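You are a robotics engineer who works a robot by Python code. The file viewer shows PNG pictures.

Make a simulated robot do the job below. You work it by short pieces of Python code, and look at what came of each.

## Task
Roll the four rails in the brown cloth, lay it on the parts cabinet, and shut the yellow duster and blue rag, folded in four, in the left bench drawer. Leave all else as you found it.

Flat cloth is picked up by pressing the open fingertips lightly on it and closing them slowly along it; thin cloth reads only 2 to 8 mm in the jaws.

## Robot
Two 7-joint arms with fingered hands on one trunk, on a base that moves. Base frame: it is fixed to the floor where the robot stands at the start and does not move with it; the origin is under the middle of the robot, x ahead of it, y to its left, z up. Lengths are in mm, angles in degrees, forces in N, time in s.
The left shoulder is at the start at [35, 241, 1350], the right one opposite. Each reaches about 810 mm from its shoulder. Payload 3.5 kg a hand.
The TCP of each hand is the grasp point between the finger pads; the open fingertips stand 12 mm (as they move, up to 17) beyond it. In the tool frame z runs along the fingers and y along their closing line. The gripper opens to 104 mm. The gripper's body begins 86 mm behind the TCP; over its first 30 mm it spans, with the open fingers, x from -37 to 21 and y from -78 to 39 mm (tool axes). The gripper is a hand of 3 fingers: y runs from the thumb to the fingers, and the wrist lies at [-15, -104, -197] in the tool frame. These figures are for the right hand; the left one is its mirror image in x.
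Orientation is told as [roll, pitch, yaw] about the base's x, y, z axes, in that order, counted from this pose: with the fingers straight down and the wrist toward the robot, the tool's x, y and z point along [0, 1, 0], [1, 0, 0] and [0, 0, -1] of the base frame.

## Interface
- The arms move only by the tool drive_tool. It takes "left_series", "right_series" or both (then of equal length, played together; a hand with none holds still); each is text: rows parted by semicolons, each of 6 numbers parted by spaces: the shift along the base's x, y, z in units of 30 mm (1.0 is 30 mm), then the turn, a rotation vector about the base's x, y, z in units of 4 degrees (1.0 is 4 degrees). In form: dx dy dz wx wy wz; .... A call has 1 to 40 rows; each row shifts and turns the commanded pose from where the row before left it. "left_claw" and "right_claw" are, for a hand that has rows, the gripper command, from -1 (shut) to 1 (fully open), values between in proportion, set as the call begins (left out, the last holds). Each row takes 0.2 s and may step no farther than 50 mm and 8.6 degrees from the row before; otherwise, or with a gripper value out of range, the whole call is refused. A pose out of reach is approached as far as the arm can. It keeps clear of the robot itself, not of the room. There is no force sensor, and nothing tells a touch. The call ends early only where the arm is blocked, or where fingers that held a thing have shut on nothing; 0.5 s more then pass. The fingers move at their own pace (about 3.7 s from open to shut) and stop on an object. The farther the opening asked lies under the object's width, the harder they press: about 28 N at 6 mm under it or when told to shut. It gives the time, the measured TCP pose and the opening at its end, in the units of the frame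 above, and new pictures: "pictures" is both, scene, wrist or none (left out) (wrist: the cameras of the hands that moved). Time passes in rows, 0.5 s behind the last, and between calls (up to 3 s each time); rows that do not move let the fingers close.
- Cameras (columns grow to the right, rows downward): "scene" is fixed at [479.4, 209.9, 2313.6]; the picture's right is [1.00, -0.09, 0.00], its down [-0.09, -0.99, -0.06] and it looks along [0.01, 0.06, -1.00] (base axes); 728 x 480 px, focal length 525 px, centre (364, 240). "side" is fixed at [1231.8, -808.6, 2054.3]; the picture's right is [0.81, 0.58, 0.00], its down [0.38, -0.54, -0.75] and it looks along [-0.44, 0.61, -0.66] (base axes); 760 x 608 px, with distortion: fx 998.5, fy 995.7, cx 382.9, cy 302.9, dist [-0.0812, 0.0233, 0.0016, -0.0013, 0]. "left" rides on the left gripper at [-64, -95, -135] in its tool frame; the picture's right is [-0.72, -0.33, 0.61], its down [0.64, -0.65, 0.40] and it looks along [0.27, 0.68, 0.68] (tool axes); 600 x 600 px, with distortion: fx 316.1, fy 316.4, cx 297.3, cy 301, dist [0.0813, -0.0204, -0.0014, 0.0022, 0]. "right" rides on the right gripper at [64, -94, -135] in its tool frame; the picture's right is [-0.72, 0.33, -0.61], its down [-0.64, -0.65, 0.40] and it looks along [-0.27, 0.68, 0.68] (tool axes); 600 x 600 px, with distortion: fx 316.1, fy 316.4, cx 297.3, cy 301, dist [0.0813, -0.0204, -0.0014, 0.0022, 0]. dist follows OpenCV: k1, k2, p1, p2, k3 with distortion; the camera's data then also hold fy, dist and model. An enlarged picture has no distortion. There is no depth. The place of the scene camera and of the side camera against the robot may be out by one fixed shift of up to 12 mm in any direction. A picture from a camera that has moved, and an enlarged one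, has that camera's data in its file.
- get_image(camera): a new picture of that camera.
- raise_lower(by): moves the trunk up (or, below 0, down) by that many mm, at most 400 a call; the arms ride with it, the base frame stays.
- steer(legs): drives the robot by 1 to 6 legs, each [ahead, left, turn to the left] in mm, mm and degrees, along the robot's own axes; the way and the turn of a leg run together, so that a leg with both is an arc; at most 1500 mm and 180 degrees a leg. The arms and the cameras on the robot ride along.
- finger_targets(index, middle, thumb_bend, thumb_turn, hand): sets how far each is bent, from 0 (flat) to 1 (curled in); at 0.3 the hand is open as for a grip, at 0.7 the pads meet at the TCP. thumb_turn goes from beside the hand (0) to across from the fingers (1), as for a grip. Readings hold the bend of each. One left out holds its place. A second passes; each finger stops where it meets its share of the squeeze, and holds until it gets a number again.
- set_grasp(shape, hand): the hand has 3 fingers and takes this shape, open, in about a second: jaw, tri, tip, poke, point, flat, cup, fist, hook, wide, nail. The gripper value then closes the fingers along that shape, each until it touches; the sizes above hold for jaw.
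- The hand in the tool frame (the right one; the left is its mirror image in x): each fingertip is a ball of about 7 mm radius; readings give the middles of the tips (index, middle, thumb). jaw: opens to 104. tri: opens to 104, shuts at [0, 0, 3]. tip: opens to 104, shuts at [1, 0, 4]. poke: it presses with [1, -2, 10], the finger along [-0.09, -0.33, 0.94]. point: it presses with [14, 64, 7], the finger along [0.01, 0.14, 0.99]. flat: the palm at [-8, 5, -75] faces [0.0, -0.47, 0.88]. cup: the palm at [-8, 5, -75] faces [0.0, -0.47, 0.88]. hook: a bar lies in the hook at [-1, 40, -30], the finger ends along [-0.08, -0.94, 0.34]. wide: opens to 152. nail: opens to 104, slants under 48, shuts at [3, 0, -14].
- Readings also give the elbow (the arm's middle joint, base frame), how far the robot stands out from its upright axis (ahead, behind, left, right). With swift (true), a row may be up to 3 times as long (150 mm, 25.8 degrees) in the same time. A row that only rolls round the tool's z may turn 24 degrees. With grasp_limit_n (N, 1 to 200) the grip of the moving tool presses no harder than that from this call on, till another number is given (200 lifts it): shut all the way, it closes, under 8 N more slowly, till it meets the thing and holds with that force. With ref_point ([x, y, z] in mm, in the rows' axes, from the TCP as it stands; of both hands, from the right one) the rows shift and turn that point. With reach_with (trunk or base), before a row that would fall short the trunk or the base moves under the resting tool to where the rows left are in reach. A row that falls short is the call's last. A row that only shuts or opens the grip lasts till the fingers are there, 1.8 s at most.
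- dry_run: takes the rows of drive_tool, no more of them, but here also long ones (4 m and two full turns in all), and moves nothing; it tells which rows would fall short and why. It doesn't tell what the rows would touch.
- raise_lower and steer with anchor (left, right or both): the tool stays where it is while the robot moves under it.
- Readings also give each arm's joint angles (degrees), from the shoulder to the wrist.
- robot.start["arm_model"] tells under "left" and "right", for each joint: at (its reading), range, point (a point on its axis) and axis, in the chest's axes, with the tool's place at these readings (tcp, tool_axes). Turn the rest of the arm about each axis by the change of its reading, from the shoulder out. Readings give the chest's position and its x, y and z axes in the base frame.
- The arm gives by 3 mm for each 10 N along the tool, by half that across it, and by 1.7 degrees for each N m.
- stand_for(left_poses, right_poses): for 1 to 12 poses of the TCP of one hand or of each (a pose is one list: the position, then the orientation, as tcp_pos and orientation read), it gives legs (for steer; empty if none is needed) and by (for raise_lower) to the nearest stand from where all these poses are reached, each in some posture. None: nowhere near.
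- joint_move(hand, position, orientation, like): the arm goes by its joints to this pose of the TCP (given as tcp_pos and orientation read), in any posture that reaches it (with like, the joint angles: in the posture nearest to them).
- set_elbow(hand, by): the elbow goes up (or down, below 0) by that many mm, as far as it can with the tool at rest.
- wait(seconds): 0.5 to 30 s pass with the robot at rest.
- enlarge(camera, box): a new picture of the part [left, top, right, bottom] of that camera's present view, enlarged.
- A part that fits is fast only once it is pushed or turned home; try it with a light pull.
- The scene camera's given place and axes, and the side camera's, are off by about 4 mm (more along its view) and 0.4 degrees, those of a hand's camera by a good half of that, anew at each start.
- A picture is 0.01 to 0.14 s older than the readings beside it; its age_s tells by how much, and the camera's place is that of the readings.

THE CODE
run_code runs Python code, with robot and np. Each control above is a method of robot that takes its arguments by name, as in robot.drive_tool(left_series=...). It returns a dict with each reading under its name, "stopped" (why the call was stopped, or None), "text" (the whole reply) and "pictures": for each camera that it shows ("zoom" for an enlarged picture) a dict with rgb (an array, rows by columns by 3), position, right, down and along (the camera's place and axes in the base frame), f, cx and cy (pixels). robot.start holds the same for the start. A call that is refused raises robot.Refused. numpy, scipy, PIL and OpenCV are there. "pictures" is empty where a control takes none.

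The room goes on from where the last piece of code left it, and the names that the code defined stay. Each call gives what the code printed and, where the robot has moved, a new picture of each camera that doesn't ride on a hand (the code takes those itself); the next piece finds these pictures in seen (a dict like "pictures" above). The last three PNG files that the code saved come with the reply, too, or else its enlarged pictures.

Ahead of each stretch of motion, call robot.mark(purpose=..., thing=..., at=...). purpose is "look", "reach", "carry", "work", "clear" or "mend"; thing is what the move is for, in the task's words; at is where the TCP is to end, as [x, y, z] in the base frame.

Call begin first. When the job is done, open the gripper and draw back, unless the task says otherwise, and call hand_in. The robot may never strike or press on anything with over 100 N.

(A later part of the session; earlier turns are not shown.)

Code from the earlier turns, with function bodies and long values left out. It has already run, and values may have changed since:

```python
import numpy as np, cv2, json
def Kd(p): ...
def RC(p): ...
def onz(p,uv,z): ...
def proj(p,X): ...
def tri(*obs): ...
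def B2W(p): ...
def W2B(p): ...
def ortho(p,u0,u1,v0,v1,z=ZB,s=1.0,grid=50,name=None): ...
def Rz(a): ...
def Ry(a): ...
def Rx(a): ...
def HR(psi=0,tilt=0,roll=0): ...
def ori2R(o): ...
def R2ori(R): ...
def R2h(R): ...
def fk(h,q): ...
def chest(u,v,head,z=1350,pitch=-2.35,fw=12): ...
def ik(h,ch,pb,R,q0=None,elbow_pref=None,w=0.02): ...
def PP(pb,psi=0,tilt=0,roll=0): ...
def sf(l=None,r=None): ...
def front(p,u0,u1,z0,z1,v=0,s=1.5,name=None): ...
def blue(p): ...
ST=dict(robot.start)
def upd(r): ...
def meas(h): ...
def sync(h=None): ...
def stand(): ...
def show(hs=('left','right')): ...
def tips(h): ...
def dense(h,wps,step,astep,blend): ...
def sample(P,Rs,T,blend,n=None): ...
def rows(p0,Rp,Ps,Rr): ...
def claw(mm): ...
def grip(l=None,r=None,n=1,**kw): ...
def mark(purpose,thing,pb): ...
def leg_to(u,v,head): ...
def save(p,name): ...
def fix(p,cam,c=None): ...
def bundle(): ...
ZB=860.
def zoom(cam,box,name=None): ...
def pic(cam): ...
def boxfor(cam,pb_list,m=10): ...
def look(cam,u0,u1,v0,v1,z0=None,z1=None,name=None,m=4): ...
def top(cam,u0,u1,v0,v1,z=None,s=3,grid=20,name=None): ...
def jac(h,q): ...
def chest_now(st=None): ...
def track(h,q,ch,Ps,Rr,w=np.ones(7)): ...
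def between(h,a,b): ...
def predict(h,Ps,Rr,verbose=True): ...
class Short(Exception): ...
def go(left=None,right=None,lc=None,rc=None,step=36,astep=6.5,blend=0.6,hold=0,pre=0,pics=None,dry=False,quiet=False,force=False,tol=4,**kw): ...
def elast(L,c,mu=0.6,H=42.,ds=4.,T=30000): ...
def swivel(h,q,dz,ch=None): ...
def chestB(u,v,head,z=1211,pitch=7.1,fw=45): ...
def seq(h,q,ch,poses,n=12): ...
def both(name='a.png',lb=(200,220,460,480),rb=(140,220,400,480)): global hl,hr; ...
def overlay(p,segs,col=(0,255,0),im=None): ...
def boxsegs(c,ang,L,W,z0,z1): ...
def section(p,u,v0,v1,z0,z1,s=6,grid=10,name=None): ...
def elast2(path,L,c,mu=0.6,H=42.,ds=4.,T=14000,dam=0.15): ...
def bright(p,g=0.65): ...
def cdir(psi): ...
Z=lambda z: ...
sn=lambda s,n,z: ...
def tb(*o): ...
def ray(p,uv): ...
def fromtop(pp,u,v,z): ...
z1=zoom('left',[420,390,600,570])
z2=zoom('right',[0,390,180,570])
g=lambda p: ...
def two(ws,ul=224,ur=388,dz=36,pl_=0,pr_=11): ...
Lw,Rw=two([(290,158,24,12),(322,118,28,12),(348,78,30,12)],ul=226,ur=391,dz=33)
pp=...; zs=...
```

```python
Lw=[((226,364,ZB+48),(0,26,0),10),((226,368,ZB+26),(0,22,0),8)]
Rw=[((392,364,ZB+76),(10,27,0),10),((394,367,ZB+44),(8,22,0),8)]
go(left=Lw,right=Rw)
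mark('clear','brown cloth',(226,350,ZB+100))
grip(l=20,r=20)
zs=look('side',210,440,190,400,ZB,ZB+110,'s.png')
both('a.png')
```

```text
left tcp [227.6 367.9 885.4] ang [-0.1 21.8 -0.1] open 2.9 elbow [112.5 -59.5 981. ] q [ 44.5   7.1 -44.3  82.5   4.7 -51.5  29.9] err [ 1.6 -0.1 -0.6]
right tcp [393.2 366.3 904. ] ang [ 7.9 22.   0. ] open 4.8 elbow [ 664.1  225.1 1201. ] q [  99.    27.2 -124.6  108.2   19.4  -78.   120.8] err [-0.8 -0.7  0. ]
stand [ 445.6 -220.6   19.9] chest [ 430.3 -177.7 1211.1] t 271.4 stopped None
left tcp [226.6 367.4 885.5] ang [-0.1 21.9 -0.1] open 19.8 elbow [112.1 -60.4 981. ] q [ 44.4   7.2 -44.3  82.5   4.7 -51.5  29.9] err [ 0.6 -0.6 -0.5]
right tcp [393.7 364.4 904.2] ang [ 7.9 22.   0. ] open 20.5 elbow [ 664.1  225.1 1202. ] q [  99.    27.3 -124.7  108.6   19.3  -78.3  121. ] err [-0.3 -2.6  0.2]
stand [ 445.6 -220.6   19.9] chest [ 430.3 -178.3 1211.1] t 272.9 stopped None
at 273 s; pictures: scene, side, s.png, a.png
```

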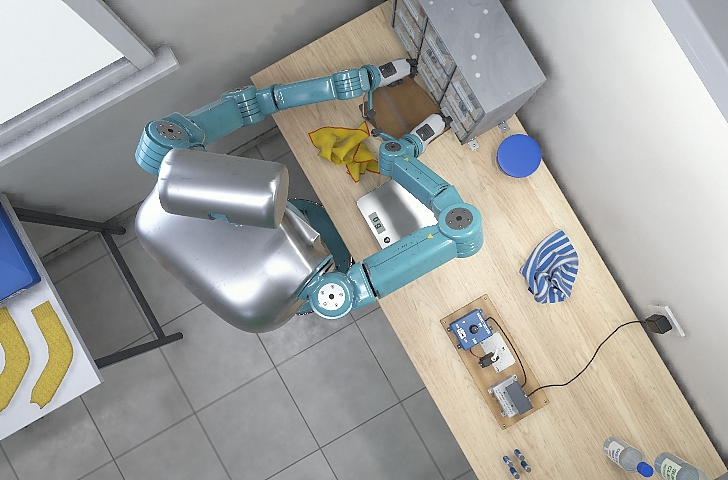

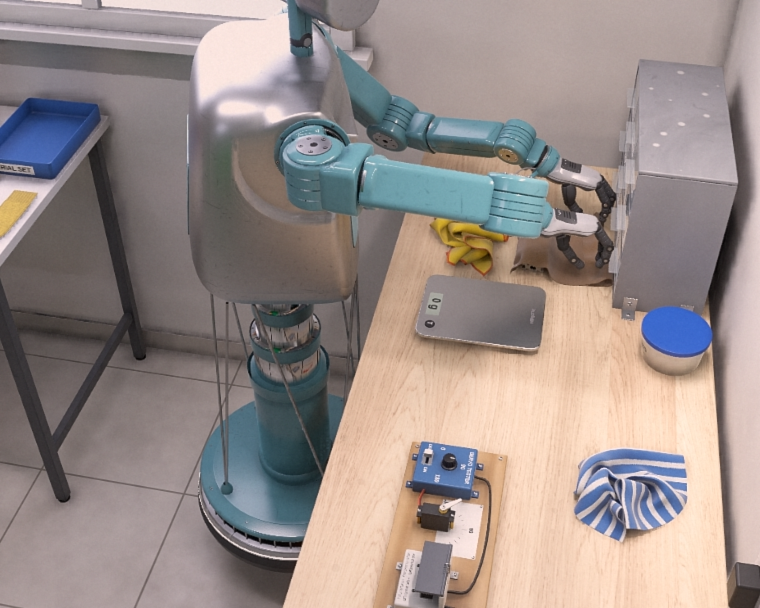

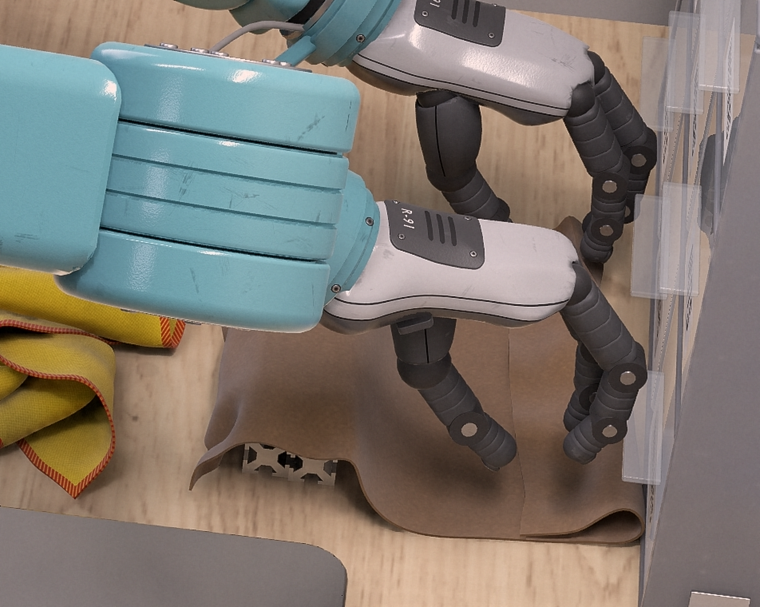

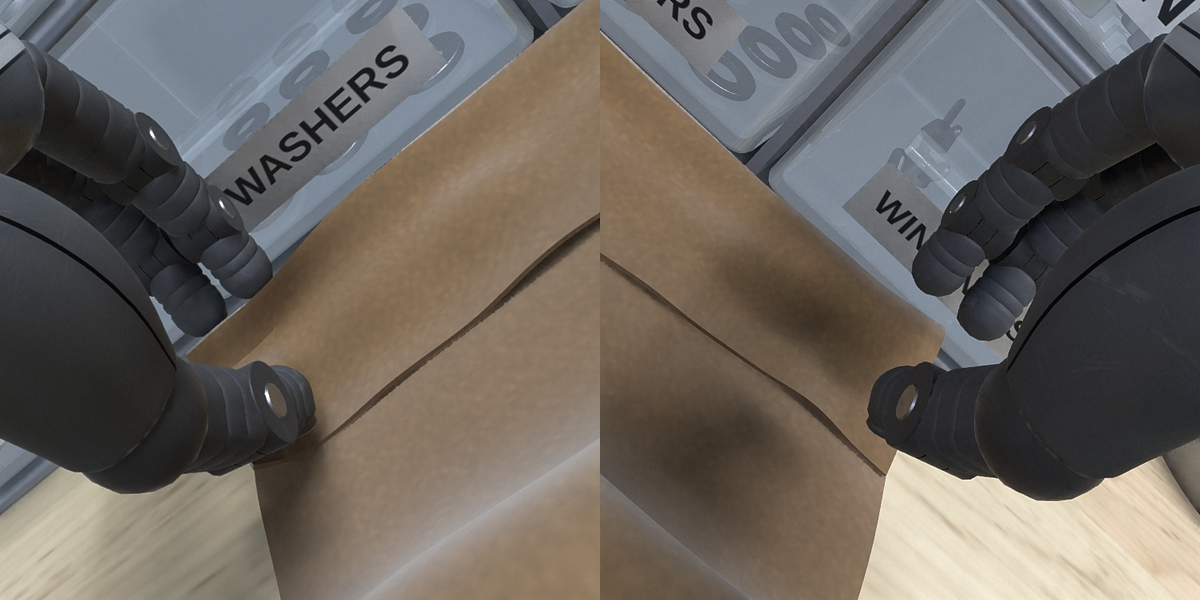

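```python
Lw=[((226,360,ZB+36),(0,22,0),7),((226,340,ZB+75),(0,15,0),14),((250,300,ZB+92),(0,6,0),20),((320,264,ZB+80),(1,0,0),24)]
Rw=[((394,353,ZB+46),(8,22,0),8),((400,335,ZB+85),(12,15,0),16),((455,300,ZB+100),(25,6,0),26),((535,270,ZB+95),(40,0,0),28)]
if go(left=Lw,right=Rw,dry=True):
    go(left=Lw[:2],right=Rw[:2],quiet=True)
    mark('reach','rails in the brown cloth',(320,262,ZB+17))
    go(left=Lw[2:],right=Rw[2:],lc=claw(84),rc=claw(58),hold=1)
    zs=look('side',210,440,190,420,ZB,ZB+110,'s.png')
    pl=pic('left'); pr=pic('right'); save(np.hstack([g(pl),g(pr)]),'lr.png')
    img,pp=top('scene',180,470,160,430,ZB+20,3,10,'t1.png')
```

```text
13 rows: ['every row is in reach']
left pred elbow end [151.1 -27.9 999.2] leftmost [100.7 -48.8 996.1] lowest z 981 q end [ 49.4  -1.5 -48.9  98.7  11.6 -95.6  35.8] err 0.2
right pred elbow end [ 862.7  131.6 1260.3] leftmost [ 664.9  225.  1202. ] lowest z 1202 q end [ 129.1   67.6 -139.8  132.9   50.3  -43.7   61.6] err 0.1
left tcp [320.7 263.9 939.1] ang [ 1.1 -0.  -0.2] open 87.0 elbow [ 137.5  -23.5 1009. ] q [ 52.    0.9 -52.5  98.7  15.  -94.4  39.9] err [ 0.7 -0.1 -0.9]
right tcp [534.  269.  954.9] ang [40.1 -0.  -0.3] open 56.3 elbow [ 870.7  128.7 1233. ] q [ 116.    71.4 -124.6  133.2   51.3  -48.9   56.5] err [-1.  -1.  -0.1]
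stand [ 445.6 -220.6   19.9] chest [ 430.2 -178.  1212.1] t 277.2 stopped None
at 277 s; pictures: scene, side, s.png, lr.png, t1.png
```

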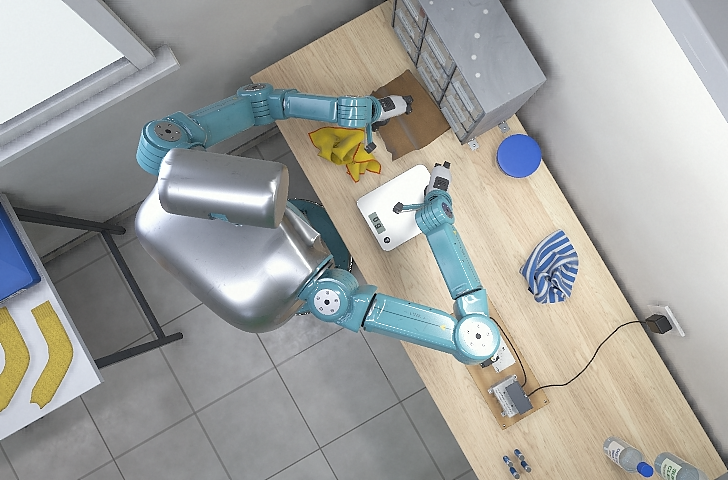

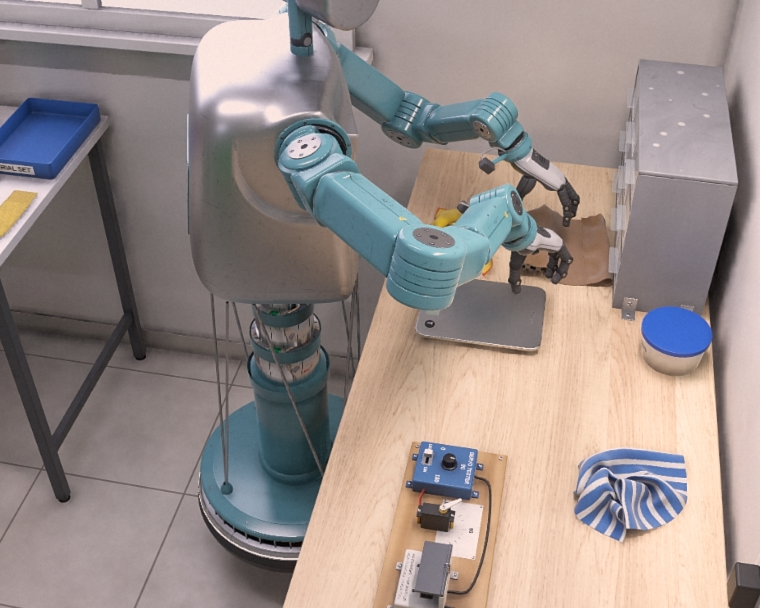

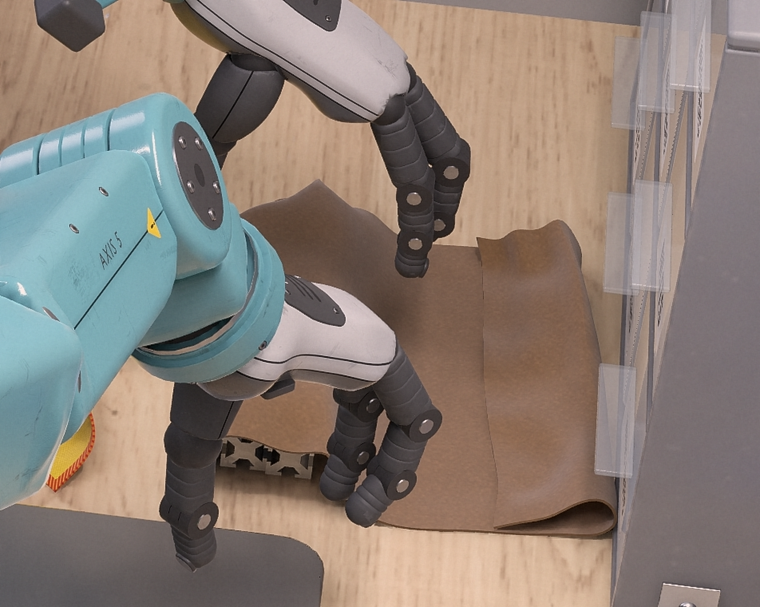

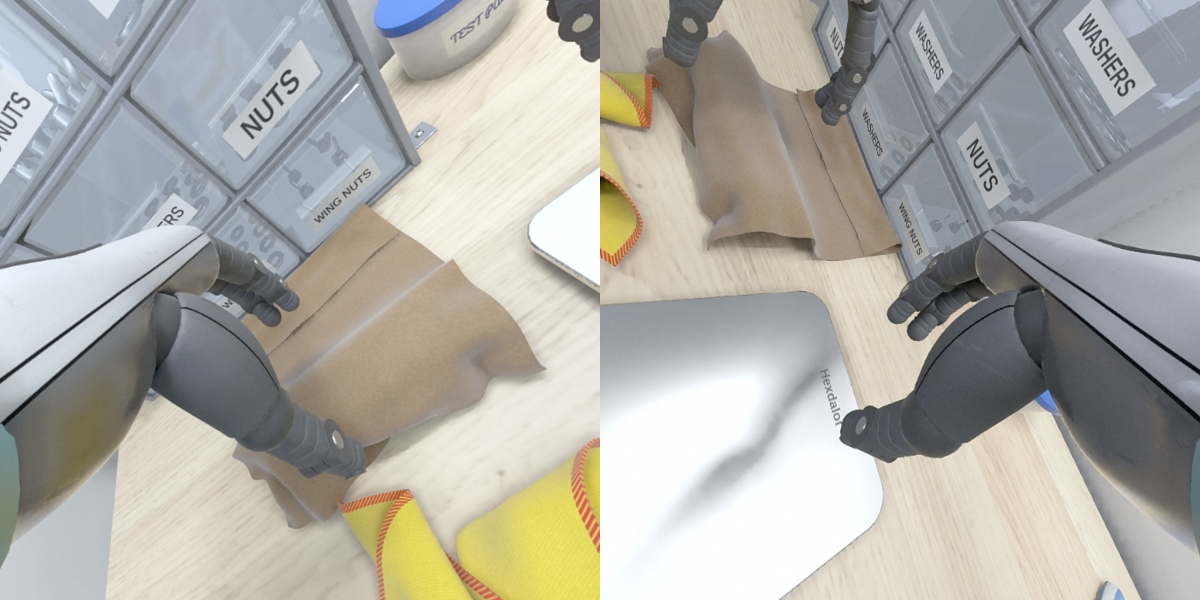

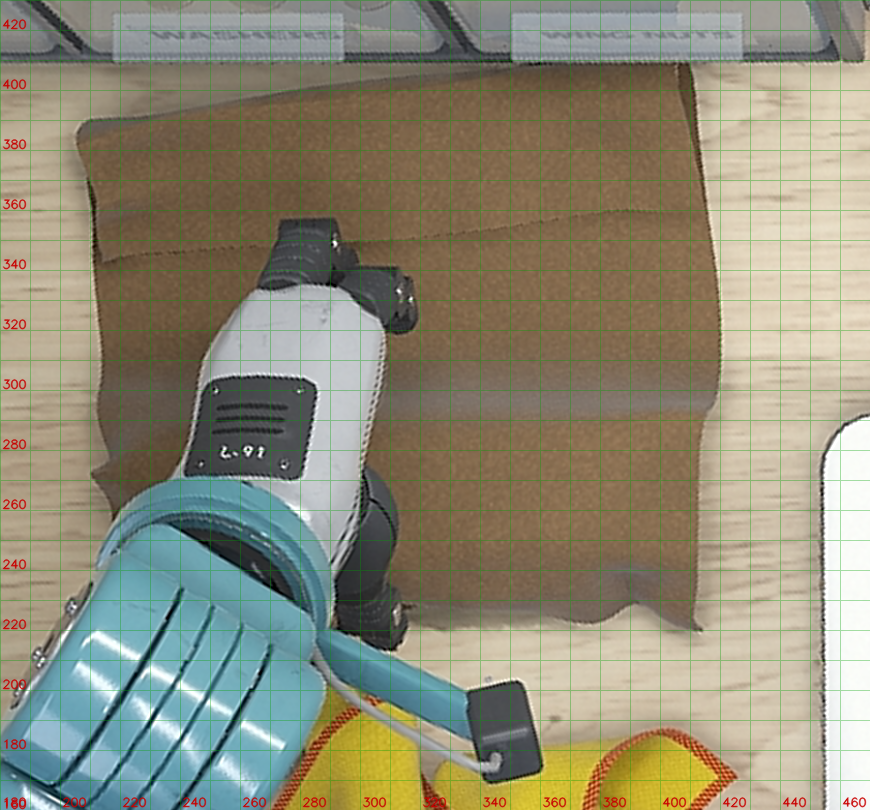

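```python
go(left=[((320,265.5,ZB+45),(1,3,0),16),((320,265.5,ZB+17.6),None,7)],blend=0.3)
print(tips('left')-[0,0,ZB])
pl=pic('left'); pr=pic('right'); save(np.hstack([g(pl),g(pr)]),'a.png')
grip(l=0,grasp_limit_n=20)
print(tips('left')-[0,0,ZB])
zs=look('side',210,440,190,420,ZB,ZB+110,'s.png')
pl=pic('left'); zr=zoom('right',[0,40,300,340]); save(np.hstack([g(pl),g(zr)]),'b.png')
```

```text
left tcp [320.  265.4 876.7] ang [ 1.1  2.8 -0.1] open 87.0 elbow [133.7 -51.4 983. ] q [ 45.5   3.5 -56.1  95.9   8.9 -83.1  41.4] err [ 0.  -0.1 -0.9]
stand [ 445.6 -220.6   19.9] chest [ 430.3 -178.1 1212.1] t 279.2 stopped None
[[325.2 314.6  15. ]
 [308.  313.9  15.6]
 [321.7 214.6  10.7]]
left tcp [320.4 265.3 877.4] ang [ 1.1  2.8 -0.1] open 29.4 elbow [134.1 -50.5 983. ] q [ 45.6   3.5 -56.1  95.9   9.  -83.2  41.3] err [ 0.4 -0.2 -0.2]
stand [ 445.6 -220.6   19.9] chest [ 430.3 -178.4 1212.2] t 282.6 stopped None
[[326.2 280.4  14.4]
 [309.  281.1  13.6]
 [321.7 229.6  13.1]]
at 284 s; pictures: scene, side, a.png, s.png, b.png
```

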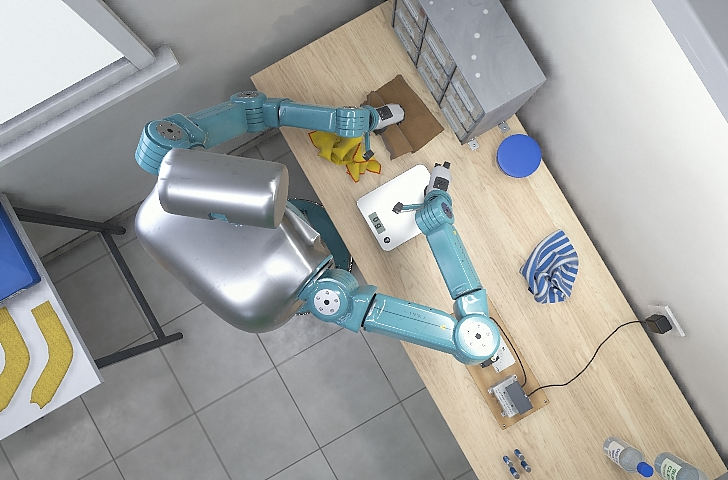

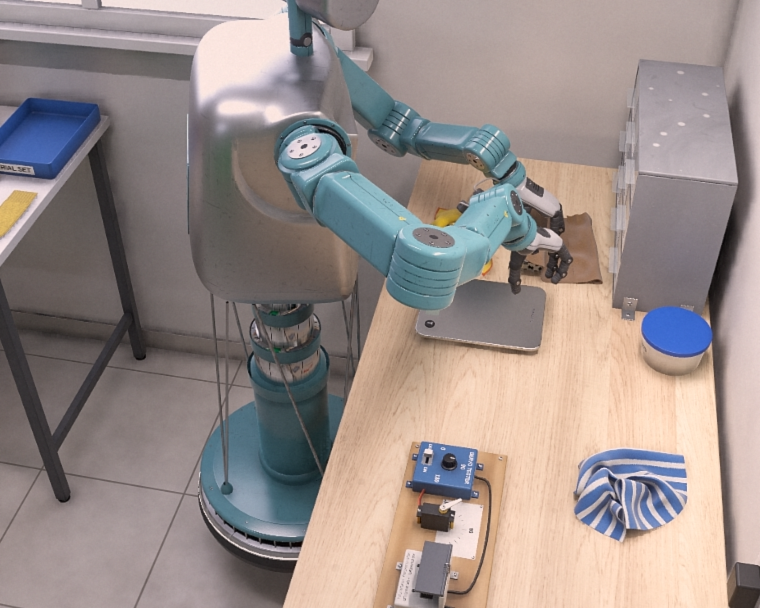

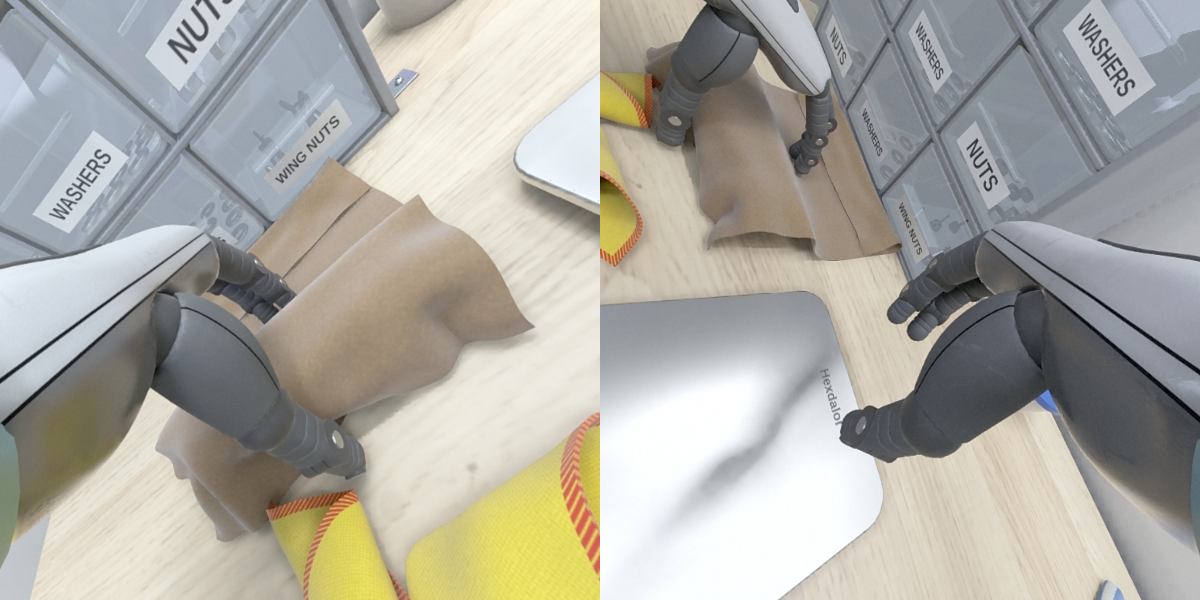

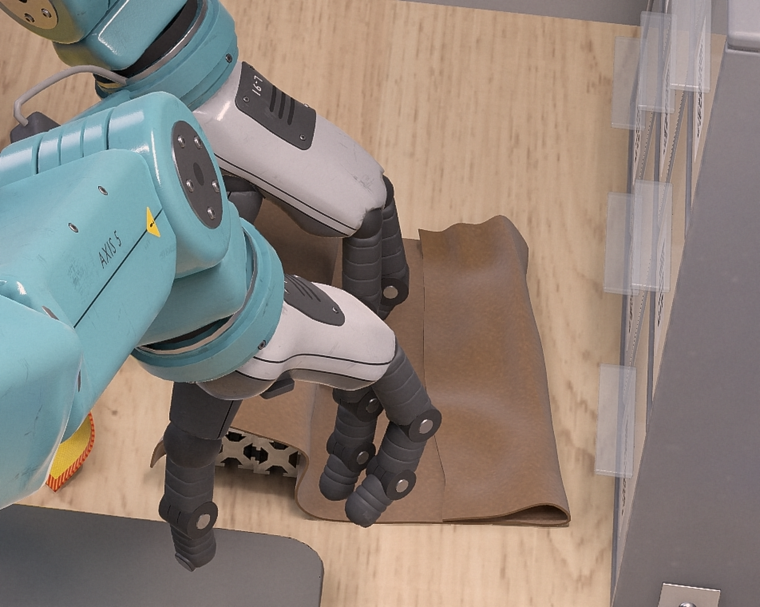

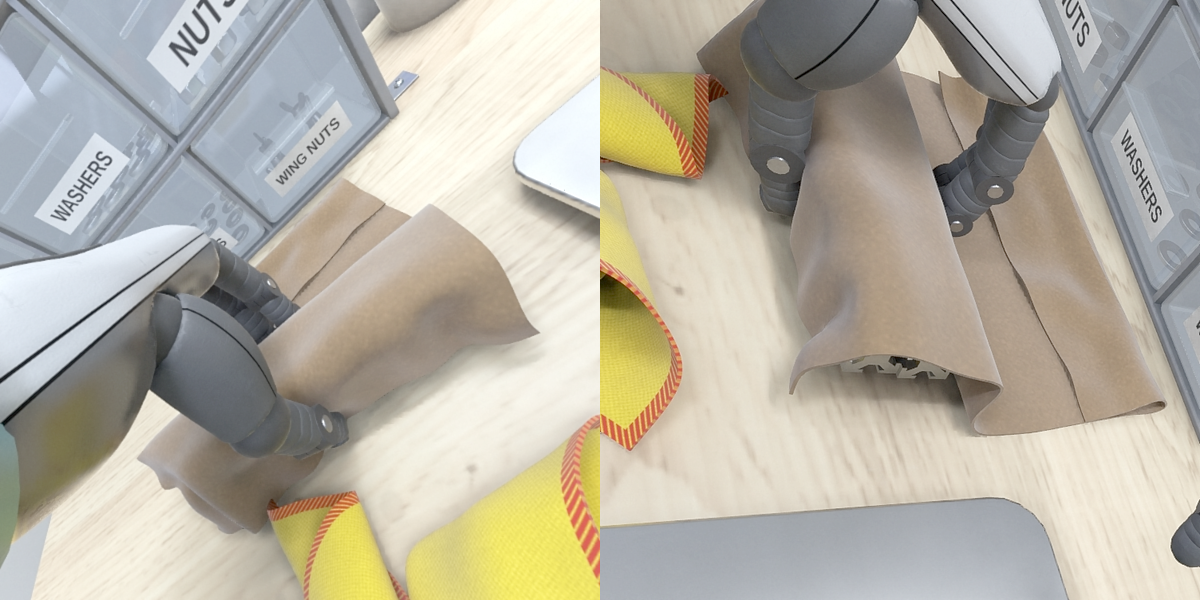

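```python
mark('work','rails in the brown cloth',(115,230,ZB+19))
go(left=[((320,266,ZB+30),None,4),((318,270,ZB+70),None,10)])
zs=look('side',210,440,190,400,ZB,ZB+130,'s.png')
pl=pic('left'); zr=zoom('right',[0,0,300,300]); save(np.hstack([g(pl),g(zr)]),'b.png')
```

```text
left tcp [318.9 269.5 929.2] ang [ 1.1  2.8 -0.1] open 22.4 elbow [ 133.3  -30.4 1002. ] q [ 50.6   2.2 -53.7  99.1  12.6 -90.6  40.6] err [ 0.9 -0.5 -0.8]
stand [ 445.6 -220.6   19.9] chest [ 430.2 -177.8 1211.7] t 286.2 stopped None
at 287 s; pictures: scene, side, s.png, b.png
```

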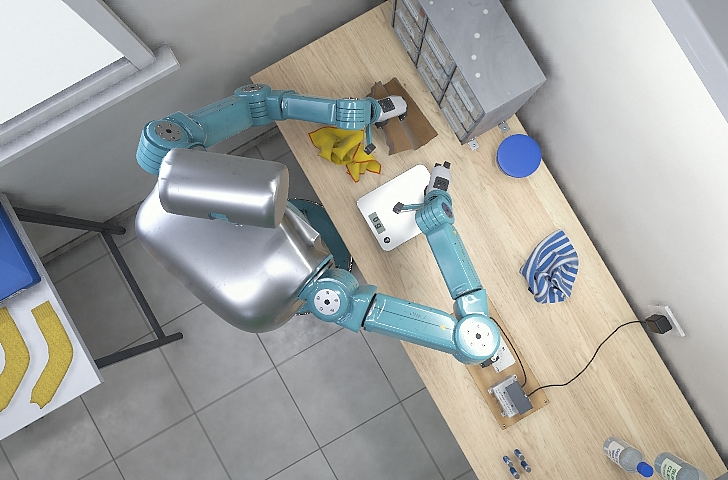

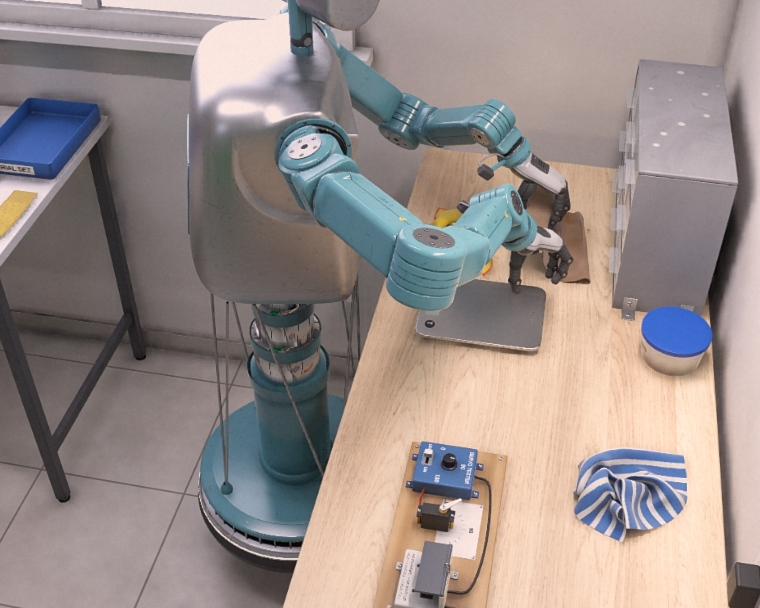

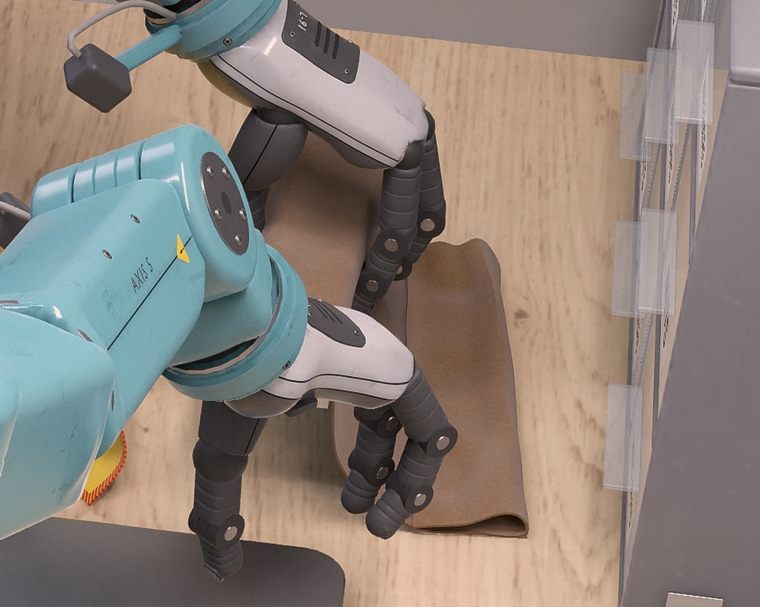

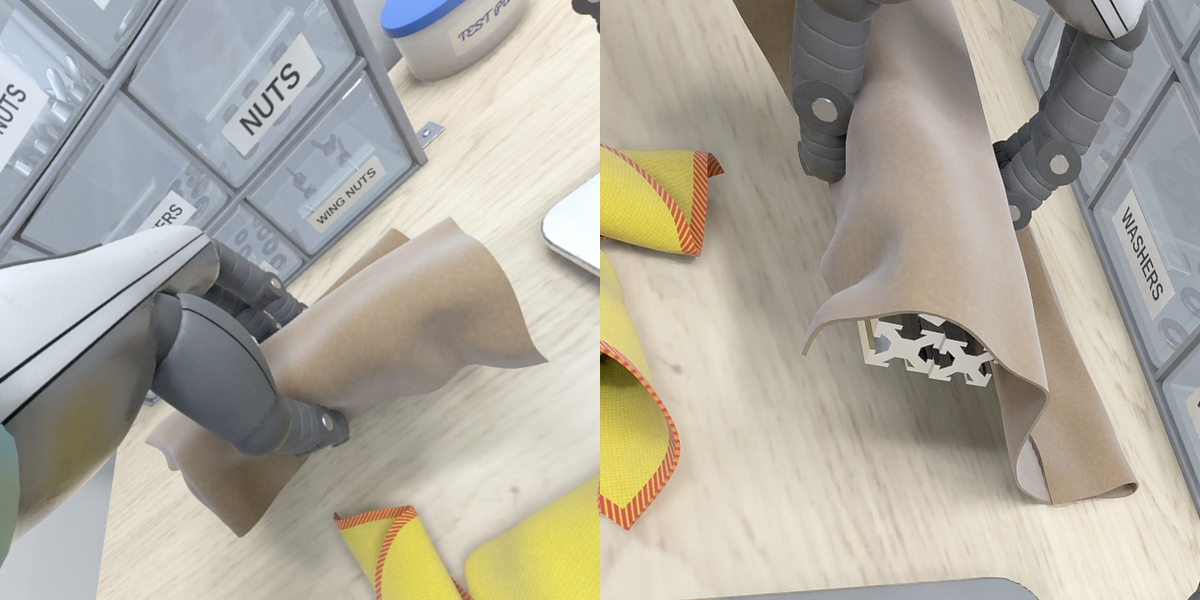

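```python
upd(robot.wait(seconds=0.5)); show(['left']); print(tips('left')-[0,0,ZB]); print({k:v for k,v in ST.items() if 'left' in k and ('bend' in k or 'finger' in k)})
zr=zoom('right',[100,120,240,260]); save(bright(zr),'b.png')
```

```text
left tcp [318.8 269.7 929.1] ang [ 1.1  2.8 -0.1] open 22.4 elbow [ 133.3  -30.4 1002. ] q [ 50.6   2.2 -53.7  99.   12.6 -90.6  40.6] err [ 0.8 -0.3 -0.9]
stand [ 445.6 -220.6   19.9] chest [ 430.2 -177.8 1211.7] t 291.3 stopped None
[[328.2 282.4  64.6]
 [307.4 285.2  64.1]
 [318.6 233.6  65.3]]
{'left_bend': [0.64, 0.63, 0.55, 1.0], 'left_fingertips': [[-9.7, 12.3, 5.1], [11.1, 15.5, 5.7], [0.9, -36.2, 2.0]]}
at 292 s; pictures: scene, side, b.png
```

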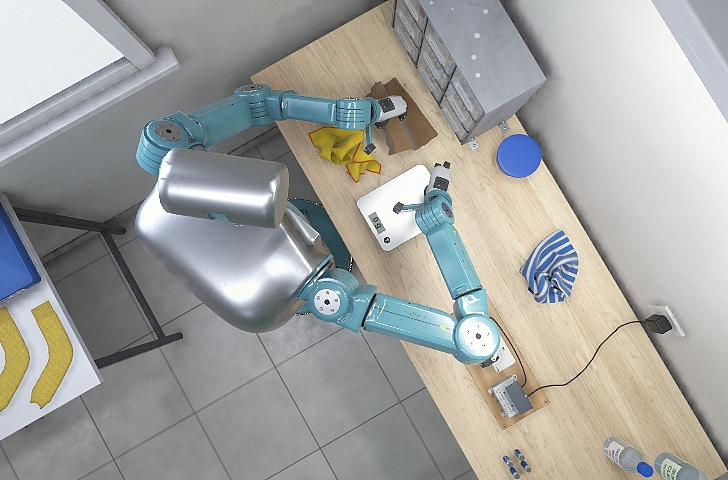

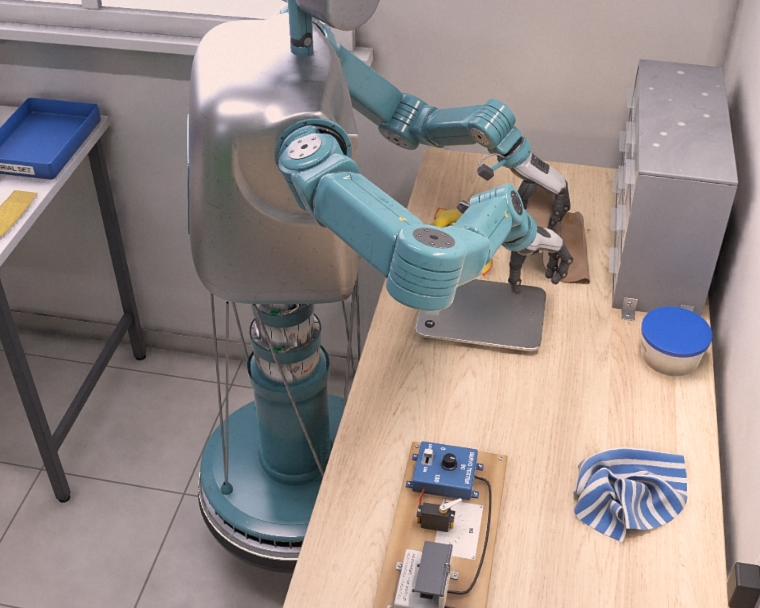

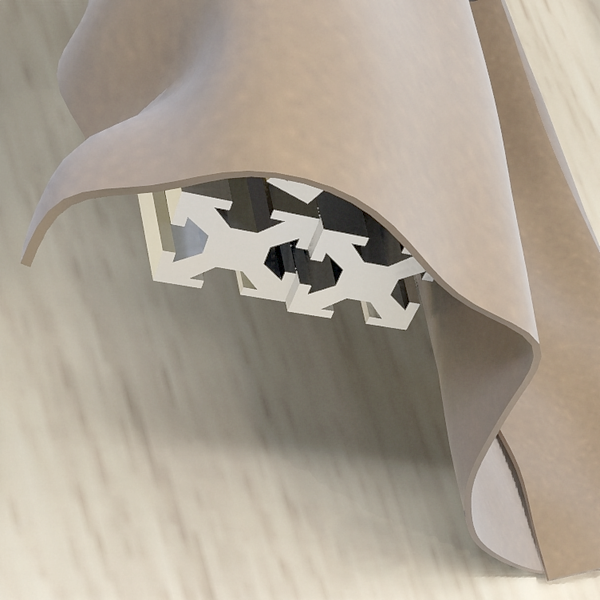

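```python
for z in (908,910,911.7,914):
    A,B_,C,D=[W2B(onz(zr,uv,z)) for uv in ((153,278),(286,301),(288,311),(405,328))]
    print(z,A,B_,C,D,'w %.1f %.1f'%(np.linalg.norm(B_-A),np.linalg.norm(D-C)),'ang %.1f %.1f'%(np.degrees(np.arctan2(-(B_-A)[0],(B_-A)[1])),np.degrees(np.arctan2(-(D-C)[0],(D-C)[1]))))
img,pp=top('scene',180,470,180,400,ZB+90,3,10,'t1.png')
```

```text
908 [388.5 233.1 908. ] [389.1 253.7 908. ] [391.1 253.5 908. ] [391.  274.1 908. ] w 20.6 20.6 ang -1.5 0.1
910 [390.3 232.2 910. ] [390.8 252.6 910. ] [392.8 252.4 910. ] [392.7 272.8 910. ] w 20.4 20.4 ang -1.5 0.1
911.7 [391.7 231.5 911.7] [392.3 251.6 911.7] [394.2 251.5 911.7] [394.2 271.7 911.7] w 20.2 20.2 ang -1.5 0.1
914 [393.7 230.4 914. ] [394.2 250.3 914. ] [396.2 250.2 914. ] [396.1 270.1 914. ] w 19.9 19.9 ang -1.5 0.1
at 295 s; pictures: t1.png
```

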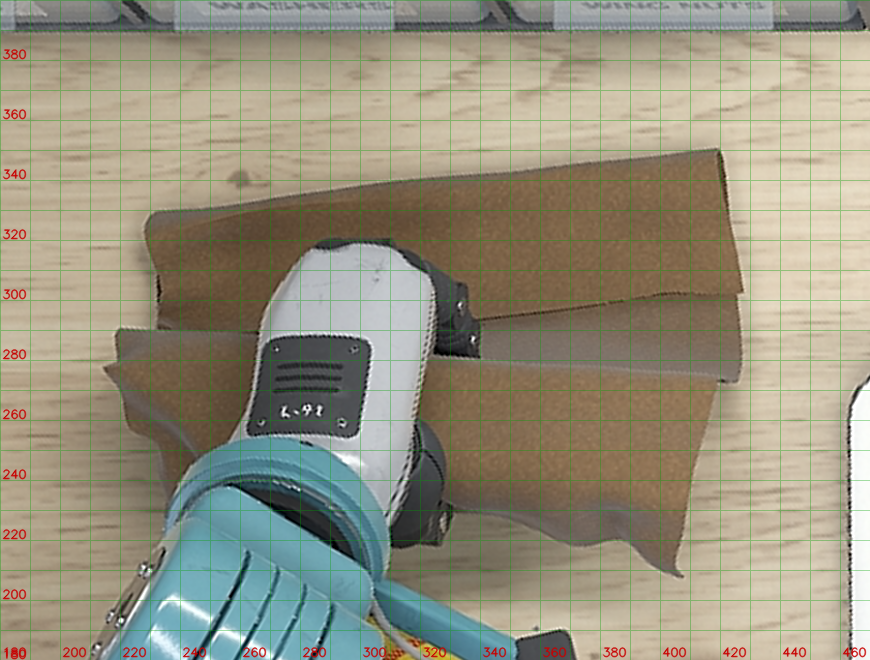

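```python
c=chest_now(); print(W2B(c[0]), c[1])
print({k:ST[k] for k in ST if 'trunk' in k or 'chest' in k})
```

```text
[ 430.2 -177.8 1211.7] [[ 0.7 -0.7  0.1]
 [ 0.7  0.7  0.1]
 [-0.1  0.   1. ]]
{'trunk travel left (down, up)': [-305.0, 449.0], 'chest position': [224.6, 321.7, 1211.7], 'chest axes': [[0.7111, 0.6922, -0.123], [-0.6975, 0.7166, 0.0], [0.0881, 0.0858, 0.9924]]}
at 295 s; pictures: none, as the robot has not moved
```

```python
def trans(h,q,ch0,ch1,n=10):
    # same joint angles, new chest
    return q
def ik_family(h,ch,pb,a,q0):
    p,R,_,_=jac(h,q0); P0=W2B(ch[0]+ch[1]@p); R0=ch[1]@R
    Ps,Rr=sample(np.array([P0,pb],float),[R0,HR(*a)],np.array([0,20.]),0); o=track(h,q0,ch,Ps,Rr); q=o[-1][0]; err=o[-1][2]
    res=[]
    for dz in (-90,-60,-30,0,30,60,100,150):
        qq,e=swivel(h,q,dz,ch) if dz else (q,o[-1][1][3])
        res.append((dz,np.round(qq).astype(int).tolist(),np.round(e).astype(int).tolist()))
    return err,res
qL=ST['left_joint angles']
for st in [(445.6,-220.6,20,1211),(445.6,-220.6,20,1400),(495,-275,20,1211),(495,-275,20,1350),(480,-280,10,1350)]:
    ch=chestB(*st[:3],z=st[3]); err,res=ik_family('left',ch,(115,55,ZB+205),(6,3,0),qL)
    print(st,'err %.1f'%err)
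    for r_ in res: print('   ',r_)
```

```text
(445.6, -220.6, 20, 1211) err 21.0
    (-90, [53, 51, -22, 143, 63, -107, 48], [-71, -167, 1088])
    (-60, [58, 57, -30, 143, 66, -100, 51], [-86, -183, 1118])
    (-30, [66, 63, -39, 143, 68, -93, 54], [-96, -196, 1148])
    (0, [77, 67, -53, 143, 69, -87, 57], [-102, -207, 1179])
    (30, [93, 70, -70, 143, 71, -80, 59], [-105, -217, 1209])
    (60, [112, 72, -90, 143, 72, -74, 61], [-104, -225, 1239])
    (100, [135, 70, -116, 143, 73, -66, 64], [-97, -233, 1279])
    (150, [156, 63, -140, 143, 74, -55, 68], [-80, -239, 1329])
(445.6, -220.6, 20, 1400) err 0.0
    (-90, [-3, 30, -10, 142, 19, -83, 17], [65, -307, 1133])
    (-60, [1, 41, -16, 142, 21, -79, 29], [17, -307, 1163])
    (-30, [5, 50, -24, 142, 21, -76, 38], [-18, -300, 1193])
    (0, [12, 57, -33, 142, 21, -72, 47], [-46, -289, 1223])
    (30, [22, 63, -45, 142, 20, -69, 55], [-67, -276, 1254])
    (60, [36, 68, -62, 142, 19, -67, 63], [-83, -260, 1284])
    (100, [63, 70, -91, 142, 17, -63, 74], [-96, -235, 1324])
    (150, [94, 66, -126, 142, 14, -60, 89], [-101, -198, 1374])
(495, -275, 20, 1211) err 0.0
    (-90, [43, 34, -7, 135, 48, -115, 26], [31, -192, 1023])
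    (-60, [43, 34, -7, 135, 48, -115, 26], [31, -192, 1023])
    (-30, [43, 34, -7, 135, 48, -115, 26], [31, -192, 1023])
    (0, [45, 40, -10, 135, 52, -110, 30], [12, -206, 1039])
    (30, [48, 49, -17, 135, 56, -102, 36], [-14, -227, 1070])
    (60, [52, 56, -25, 135, 60, -96, 40], [-31, -243, 1100])
    (100, [61, 64, -37, 135, 63, -87, 45], [-46, -260, 1140])
    (150, [82, 71, -62, 135, 66, -77, 50], [-55, -275, 1190])
(495, -275, 20, 1350) err 0.0
    (-90, [15, 25, -3, 133, 28, -95, 9], [106, -278, 1080])
    (-60, [16, 36, -9, 133, 33, -88, 19], [60, -293, 1109])
    (-30, [19, 45, -16, 133, 36, -83, 27], [26, -300, 1140])
    (0, [23, 53, -23, 133, 38, -78, 34], [1, -303, 1170])
    (30, [29, 59, -32, 133, 39, -73, 40], [-18, -302, 1201])
    (60, [38, 64, -43, 133, 39, -69, 46], [-33, -299, 1230])
    (100, [55, 69, -64, 133, 39, -63, 54], [-46, -291, 1270])
    (150, [87, 71, -99, 133, 38, -56, 64], [-54, -276, 1320])
(480, -280, 10, 1350) err 0.0
    (-90, [0, 44, 4, 141, 34, -85, 27], [23, -294, 1131])
    (-60, [-1, 52, 1, 141, 35, -80, 35], [-4, -297, 1162])
    (-30, [-1, 59, -2, 141, 36, -76, 41], [-25, -296, 1191])
    (0, [0, 67, -7, 141, 36, -71, 47], [-42, -292, 1222])
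    (30, [4, 73, -13, 141, 36, -67, 54], [-55, -285, 1253])
    (60, [12, 79, -24, 141, 35, -63, 60], [-63, -277, 1283])
    (100, [63, 85, -78, 141, 33, -58, 68], [-70, -263, 1322])
    (150, [128, 82, -147, 141, 30, -54, 77], [-71, -247, 1358])
at 295 s; pictures: none, as the robot has not moved
```

```python
Lw=[((316,280,ZB+140),(3,3,0),16),((312,290,ZB+250),(6.5,3,0),20)]
if go(left=Lw,dry=True):
    go(left=Lw,hold=2)
    zs=look('side',210,440,220,360,ZB,ZB+300,'s.png')
    pl=pic('left'); pr=pic('right'); save(np.hstack([g(pl),g(pr)]),'lr.png')
    img,pp=top('scene',560,1020,-20,590,ZB,1.6,50,'t1.png')
```

```text
12 rows: ['every row is in reach']
left pred elbow end [ 158.8   41.3 1107.2] leftmost [ 132.6  -28.  1004.1] lowest z 1004 q end [  72.8   -7.9  -42.1   93.2   19.8 -111.1   39.9] err 0.2
left tcp [ 312.1  289.9 1108.9] ang [6.3 2.8 0.1] open 22.1 elbow [  91.    41.3 1189.1] q [ 91.2   5.6 -65.4  93.1  47.1 -97.5  60.7] err [ 0.1 -0.1 -1.1]
stand [ 445.6 -220.6   19.9] chest [ 430.1 -177.5 1211. ] t 301.4 stopped None
Traceback (most recent call last):
  File "code23", line 12, in look
    return zoom(cam,boxfor(cam,[[u,v,z] for u in(u0,u1) for v in(v0,v1) for z in(z0,z1)],m),name)
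                    ~~~~~~^^^^^^^^^^^^^^^^^^^^^^^^^^^^^^^^^^^^^^^^^^^^^^^^^^^^^^^^^^^^^^^^^
  File "code23", line 7, in boxfor
    p=fix({'scene':S,'side':D}[cam],cam) if cam in('scene','side') else pic(cam)
      ~~~^^^^^^^^^^^^^^^^^^^^^^^^^^^^^^^
  File "code22", line 5, in fix
    R=RC(p); q=dict(p); q['position']=np.array(p['position'])+R.T@c[:3]
  File "code3", line 9, in RC
    return np.array([p['right'],p['down'],p['along']],float)
                     ~^^^^^^^^^
IndexError: only integers, slices (`:`), ellipsis (`...`), numpy.newaxis (`None`) and integer or boolean arrays are valid indices
at 302 s; pictures: scene, side
```

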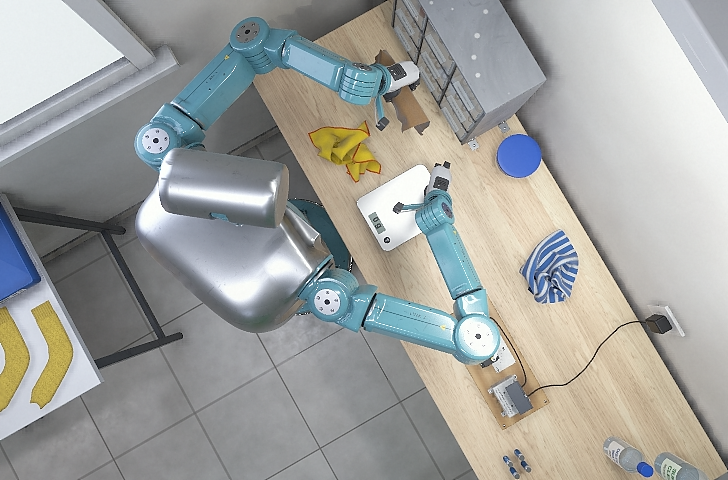

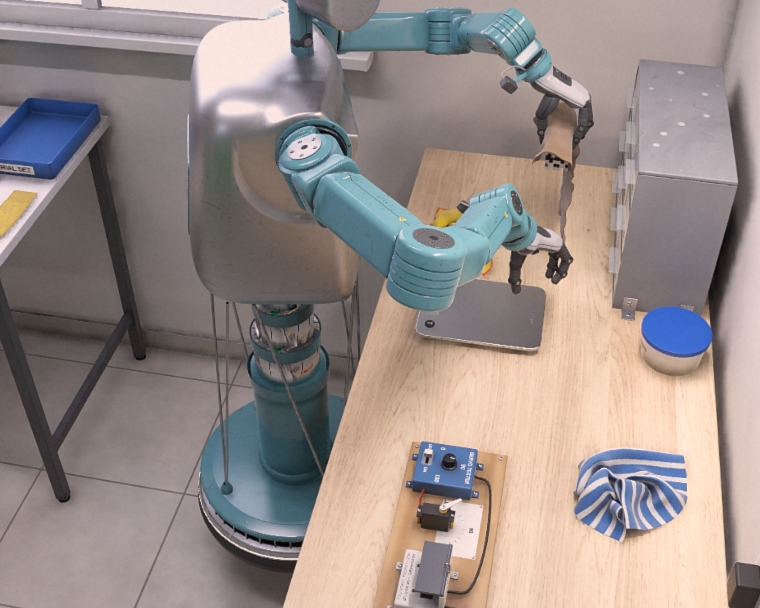

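```python
D=robot.start['pictures']['side']
import types, builtins
used={}
for k,f in list(globals().items()):
    if isinstance(f,types.FunctionType) and f.__globals__ is globals():
        def names(co):
            s=set(co.co_names)
            for c_ in co.co_consts:
                if isinstance(c_,types.CodeType): s|=names(c_)
            return s
        for n_ in names(f.__code__):
            if n_ in globals() and not isinstance(globals()[n_],(types.FunctionType,types.ModuleType,type)): used.setdefault(n_,[]).append(k)
print({k:(type(globals()[k]).__name__,v[:4]) for k,v in used.items()})
zs=look('side',210,440,220,360,ZB,ZB+300,'s.png')
pl=pic('left'); pr=pic('right'); save(np.hstack([g(pl),g(pr)]),'lr.png')
img,pp=top('scene',560,1020,-20,590,ZB,1.6,50,'t1.png')
```

```text
{'O': ('ndarray', ['B2W', 'W2B']), 'RB': ('ndarray', ['B2W', 'W2B', 'rows']), 'YB': ('float64', ['HR', 'R2h', 'chest', 'stand']), 'R0': ('ndarray', ['HR', 'ori2R', 'R2ori', 'R2h']), 'AM': ('dict', ['fk', 'ik', 'jac', 'track']), 'x': ('tuple', ['ik', 'bundle']), 'robot': ('Robot', ['sf', 'go', 'grip', 'mark']), 'ST': ('dict', ['upd', 'meas', 'stand', 'show']), 'LOG': ('list', ['upd']), 'CMD': ('dict', ['sync', 'show', 'dense', 'go']), 'CAL': ('dict', ['fix', 'bundle', 'f']), 'D': ('dict', ['bundle', 'boxfor']), 'OBS': ('dict', ['bundle']), 'KN': ('list', ['bundle']), 'r_': ('tuple', ['bundle', 'track', 'elast', 'swivel']), 'S': ('dict', ['bundle', 'boxfor']), 'ZB': ('float', ['look', 'top', 'Z', 'tb']), 'hl': ('dict', ['both']), 'hr': ('dict', ['both']), 'ax': ('ndarray', ['sn']), 'nn': ('ndarray', ['sn'])}
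at 306 s; pictures: s.png, lr.png, t1.png
```

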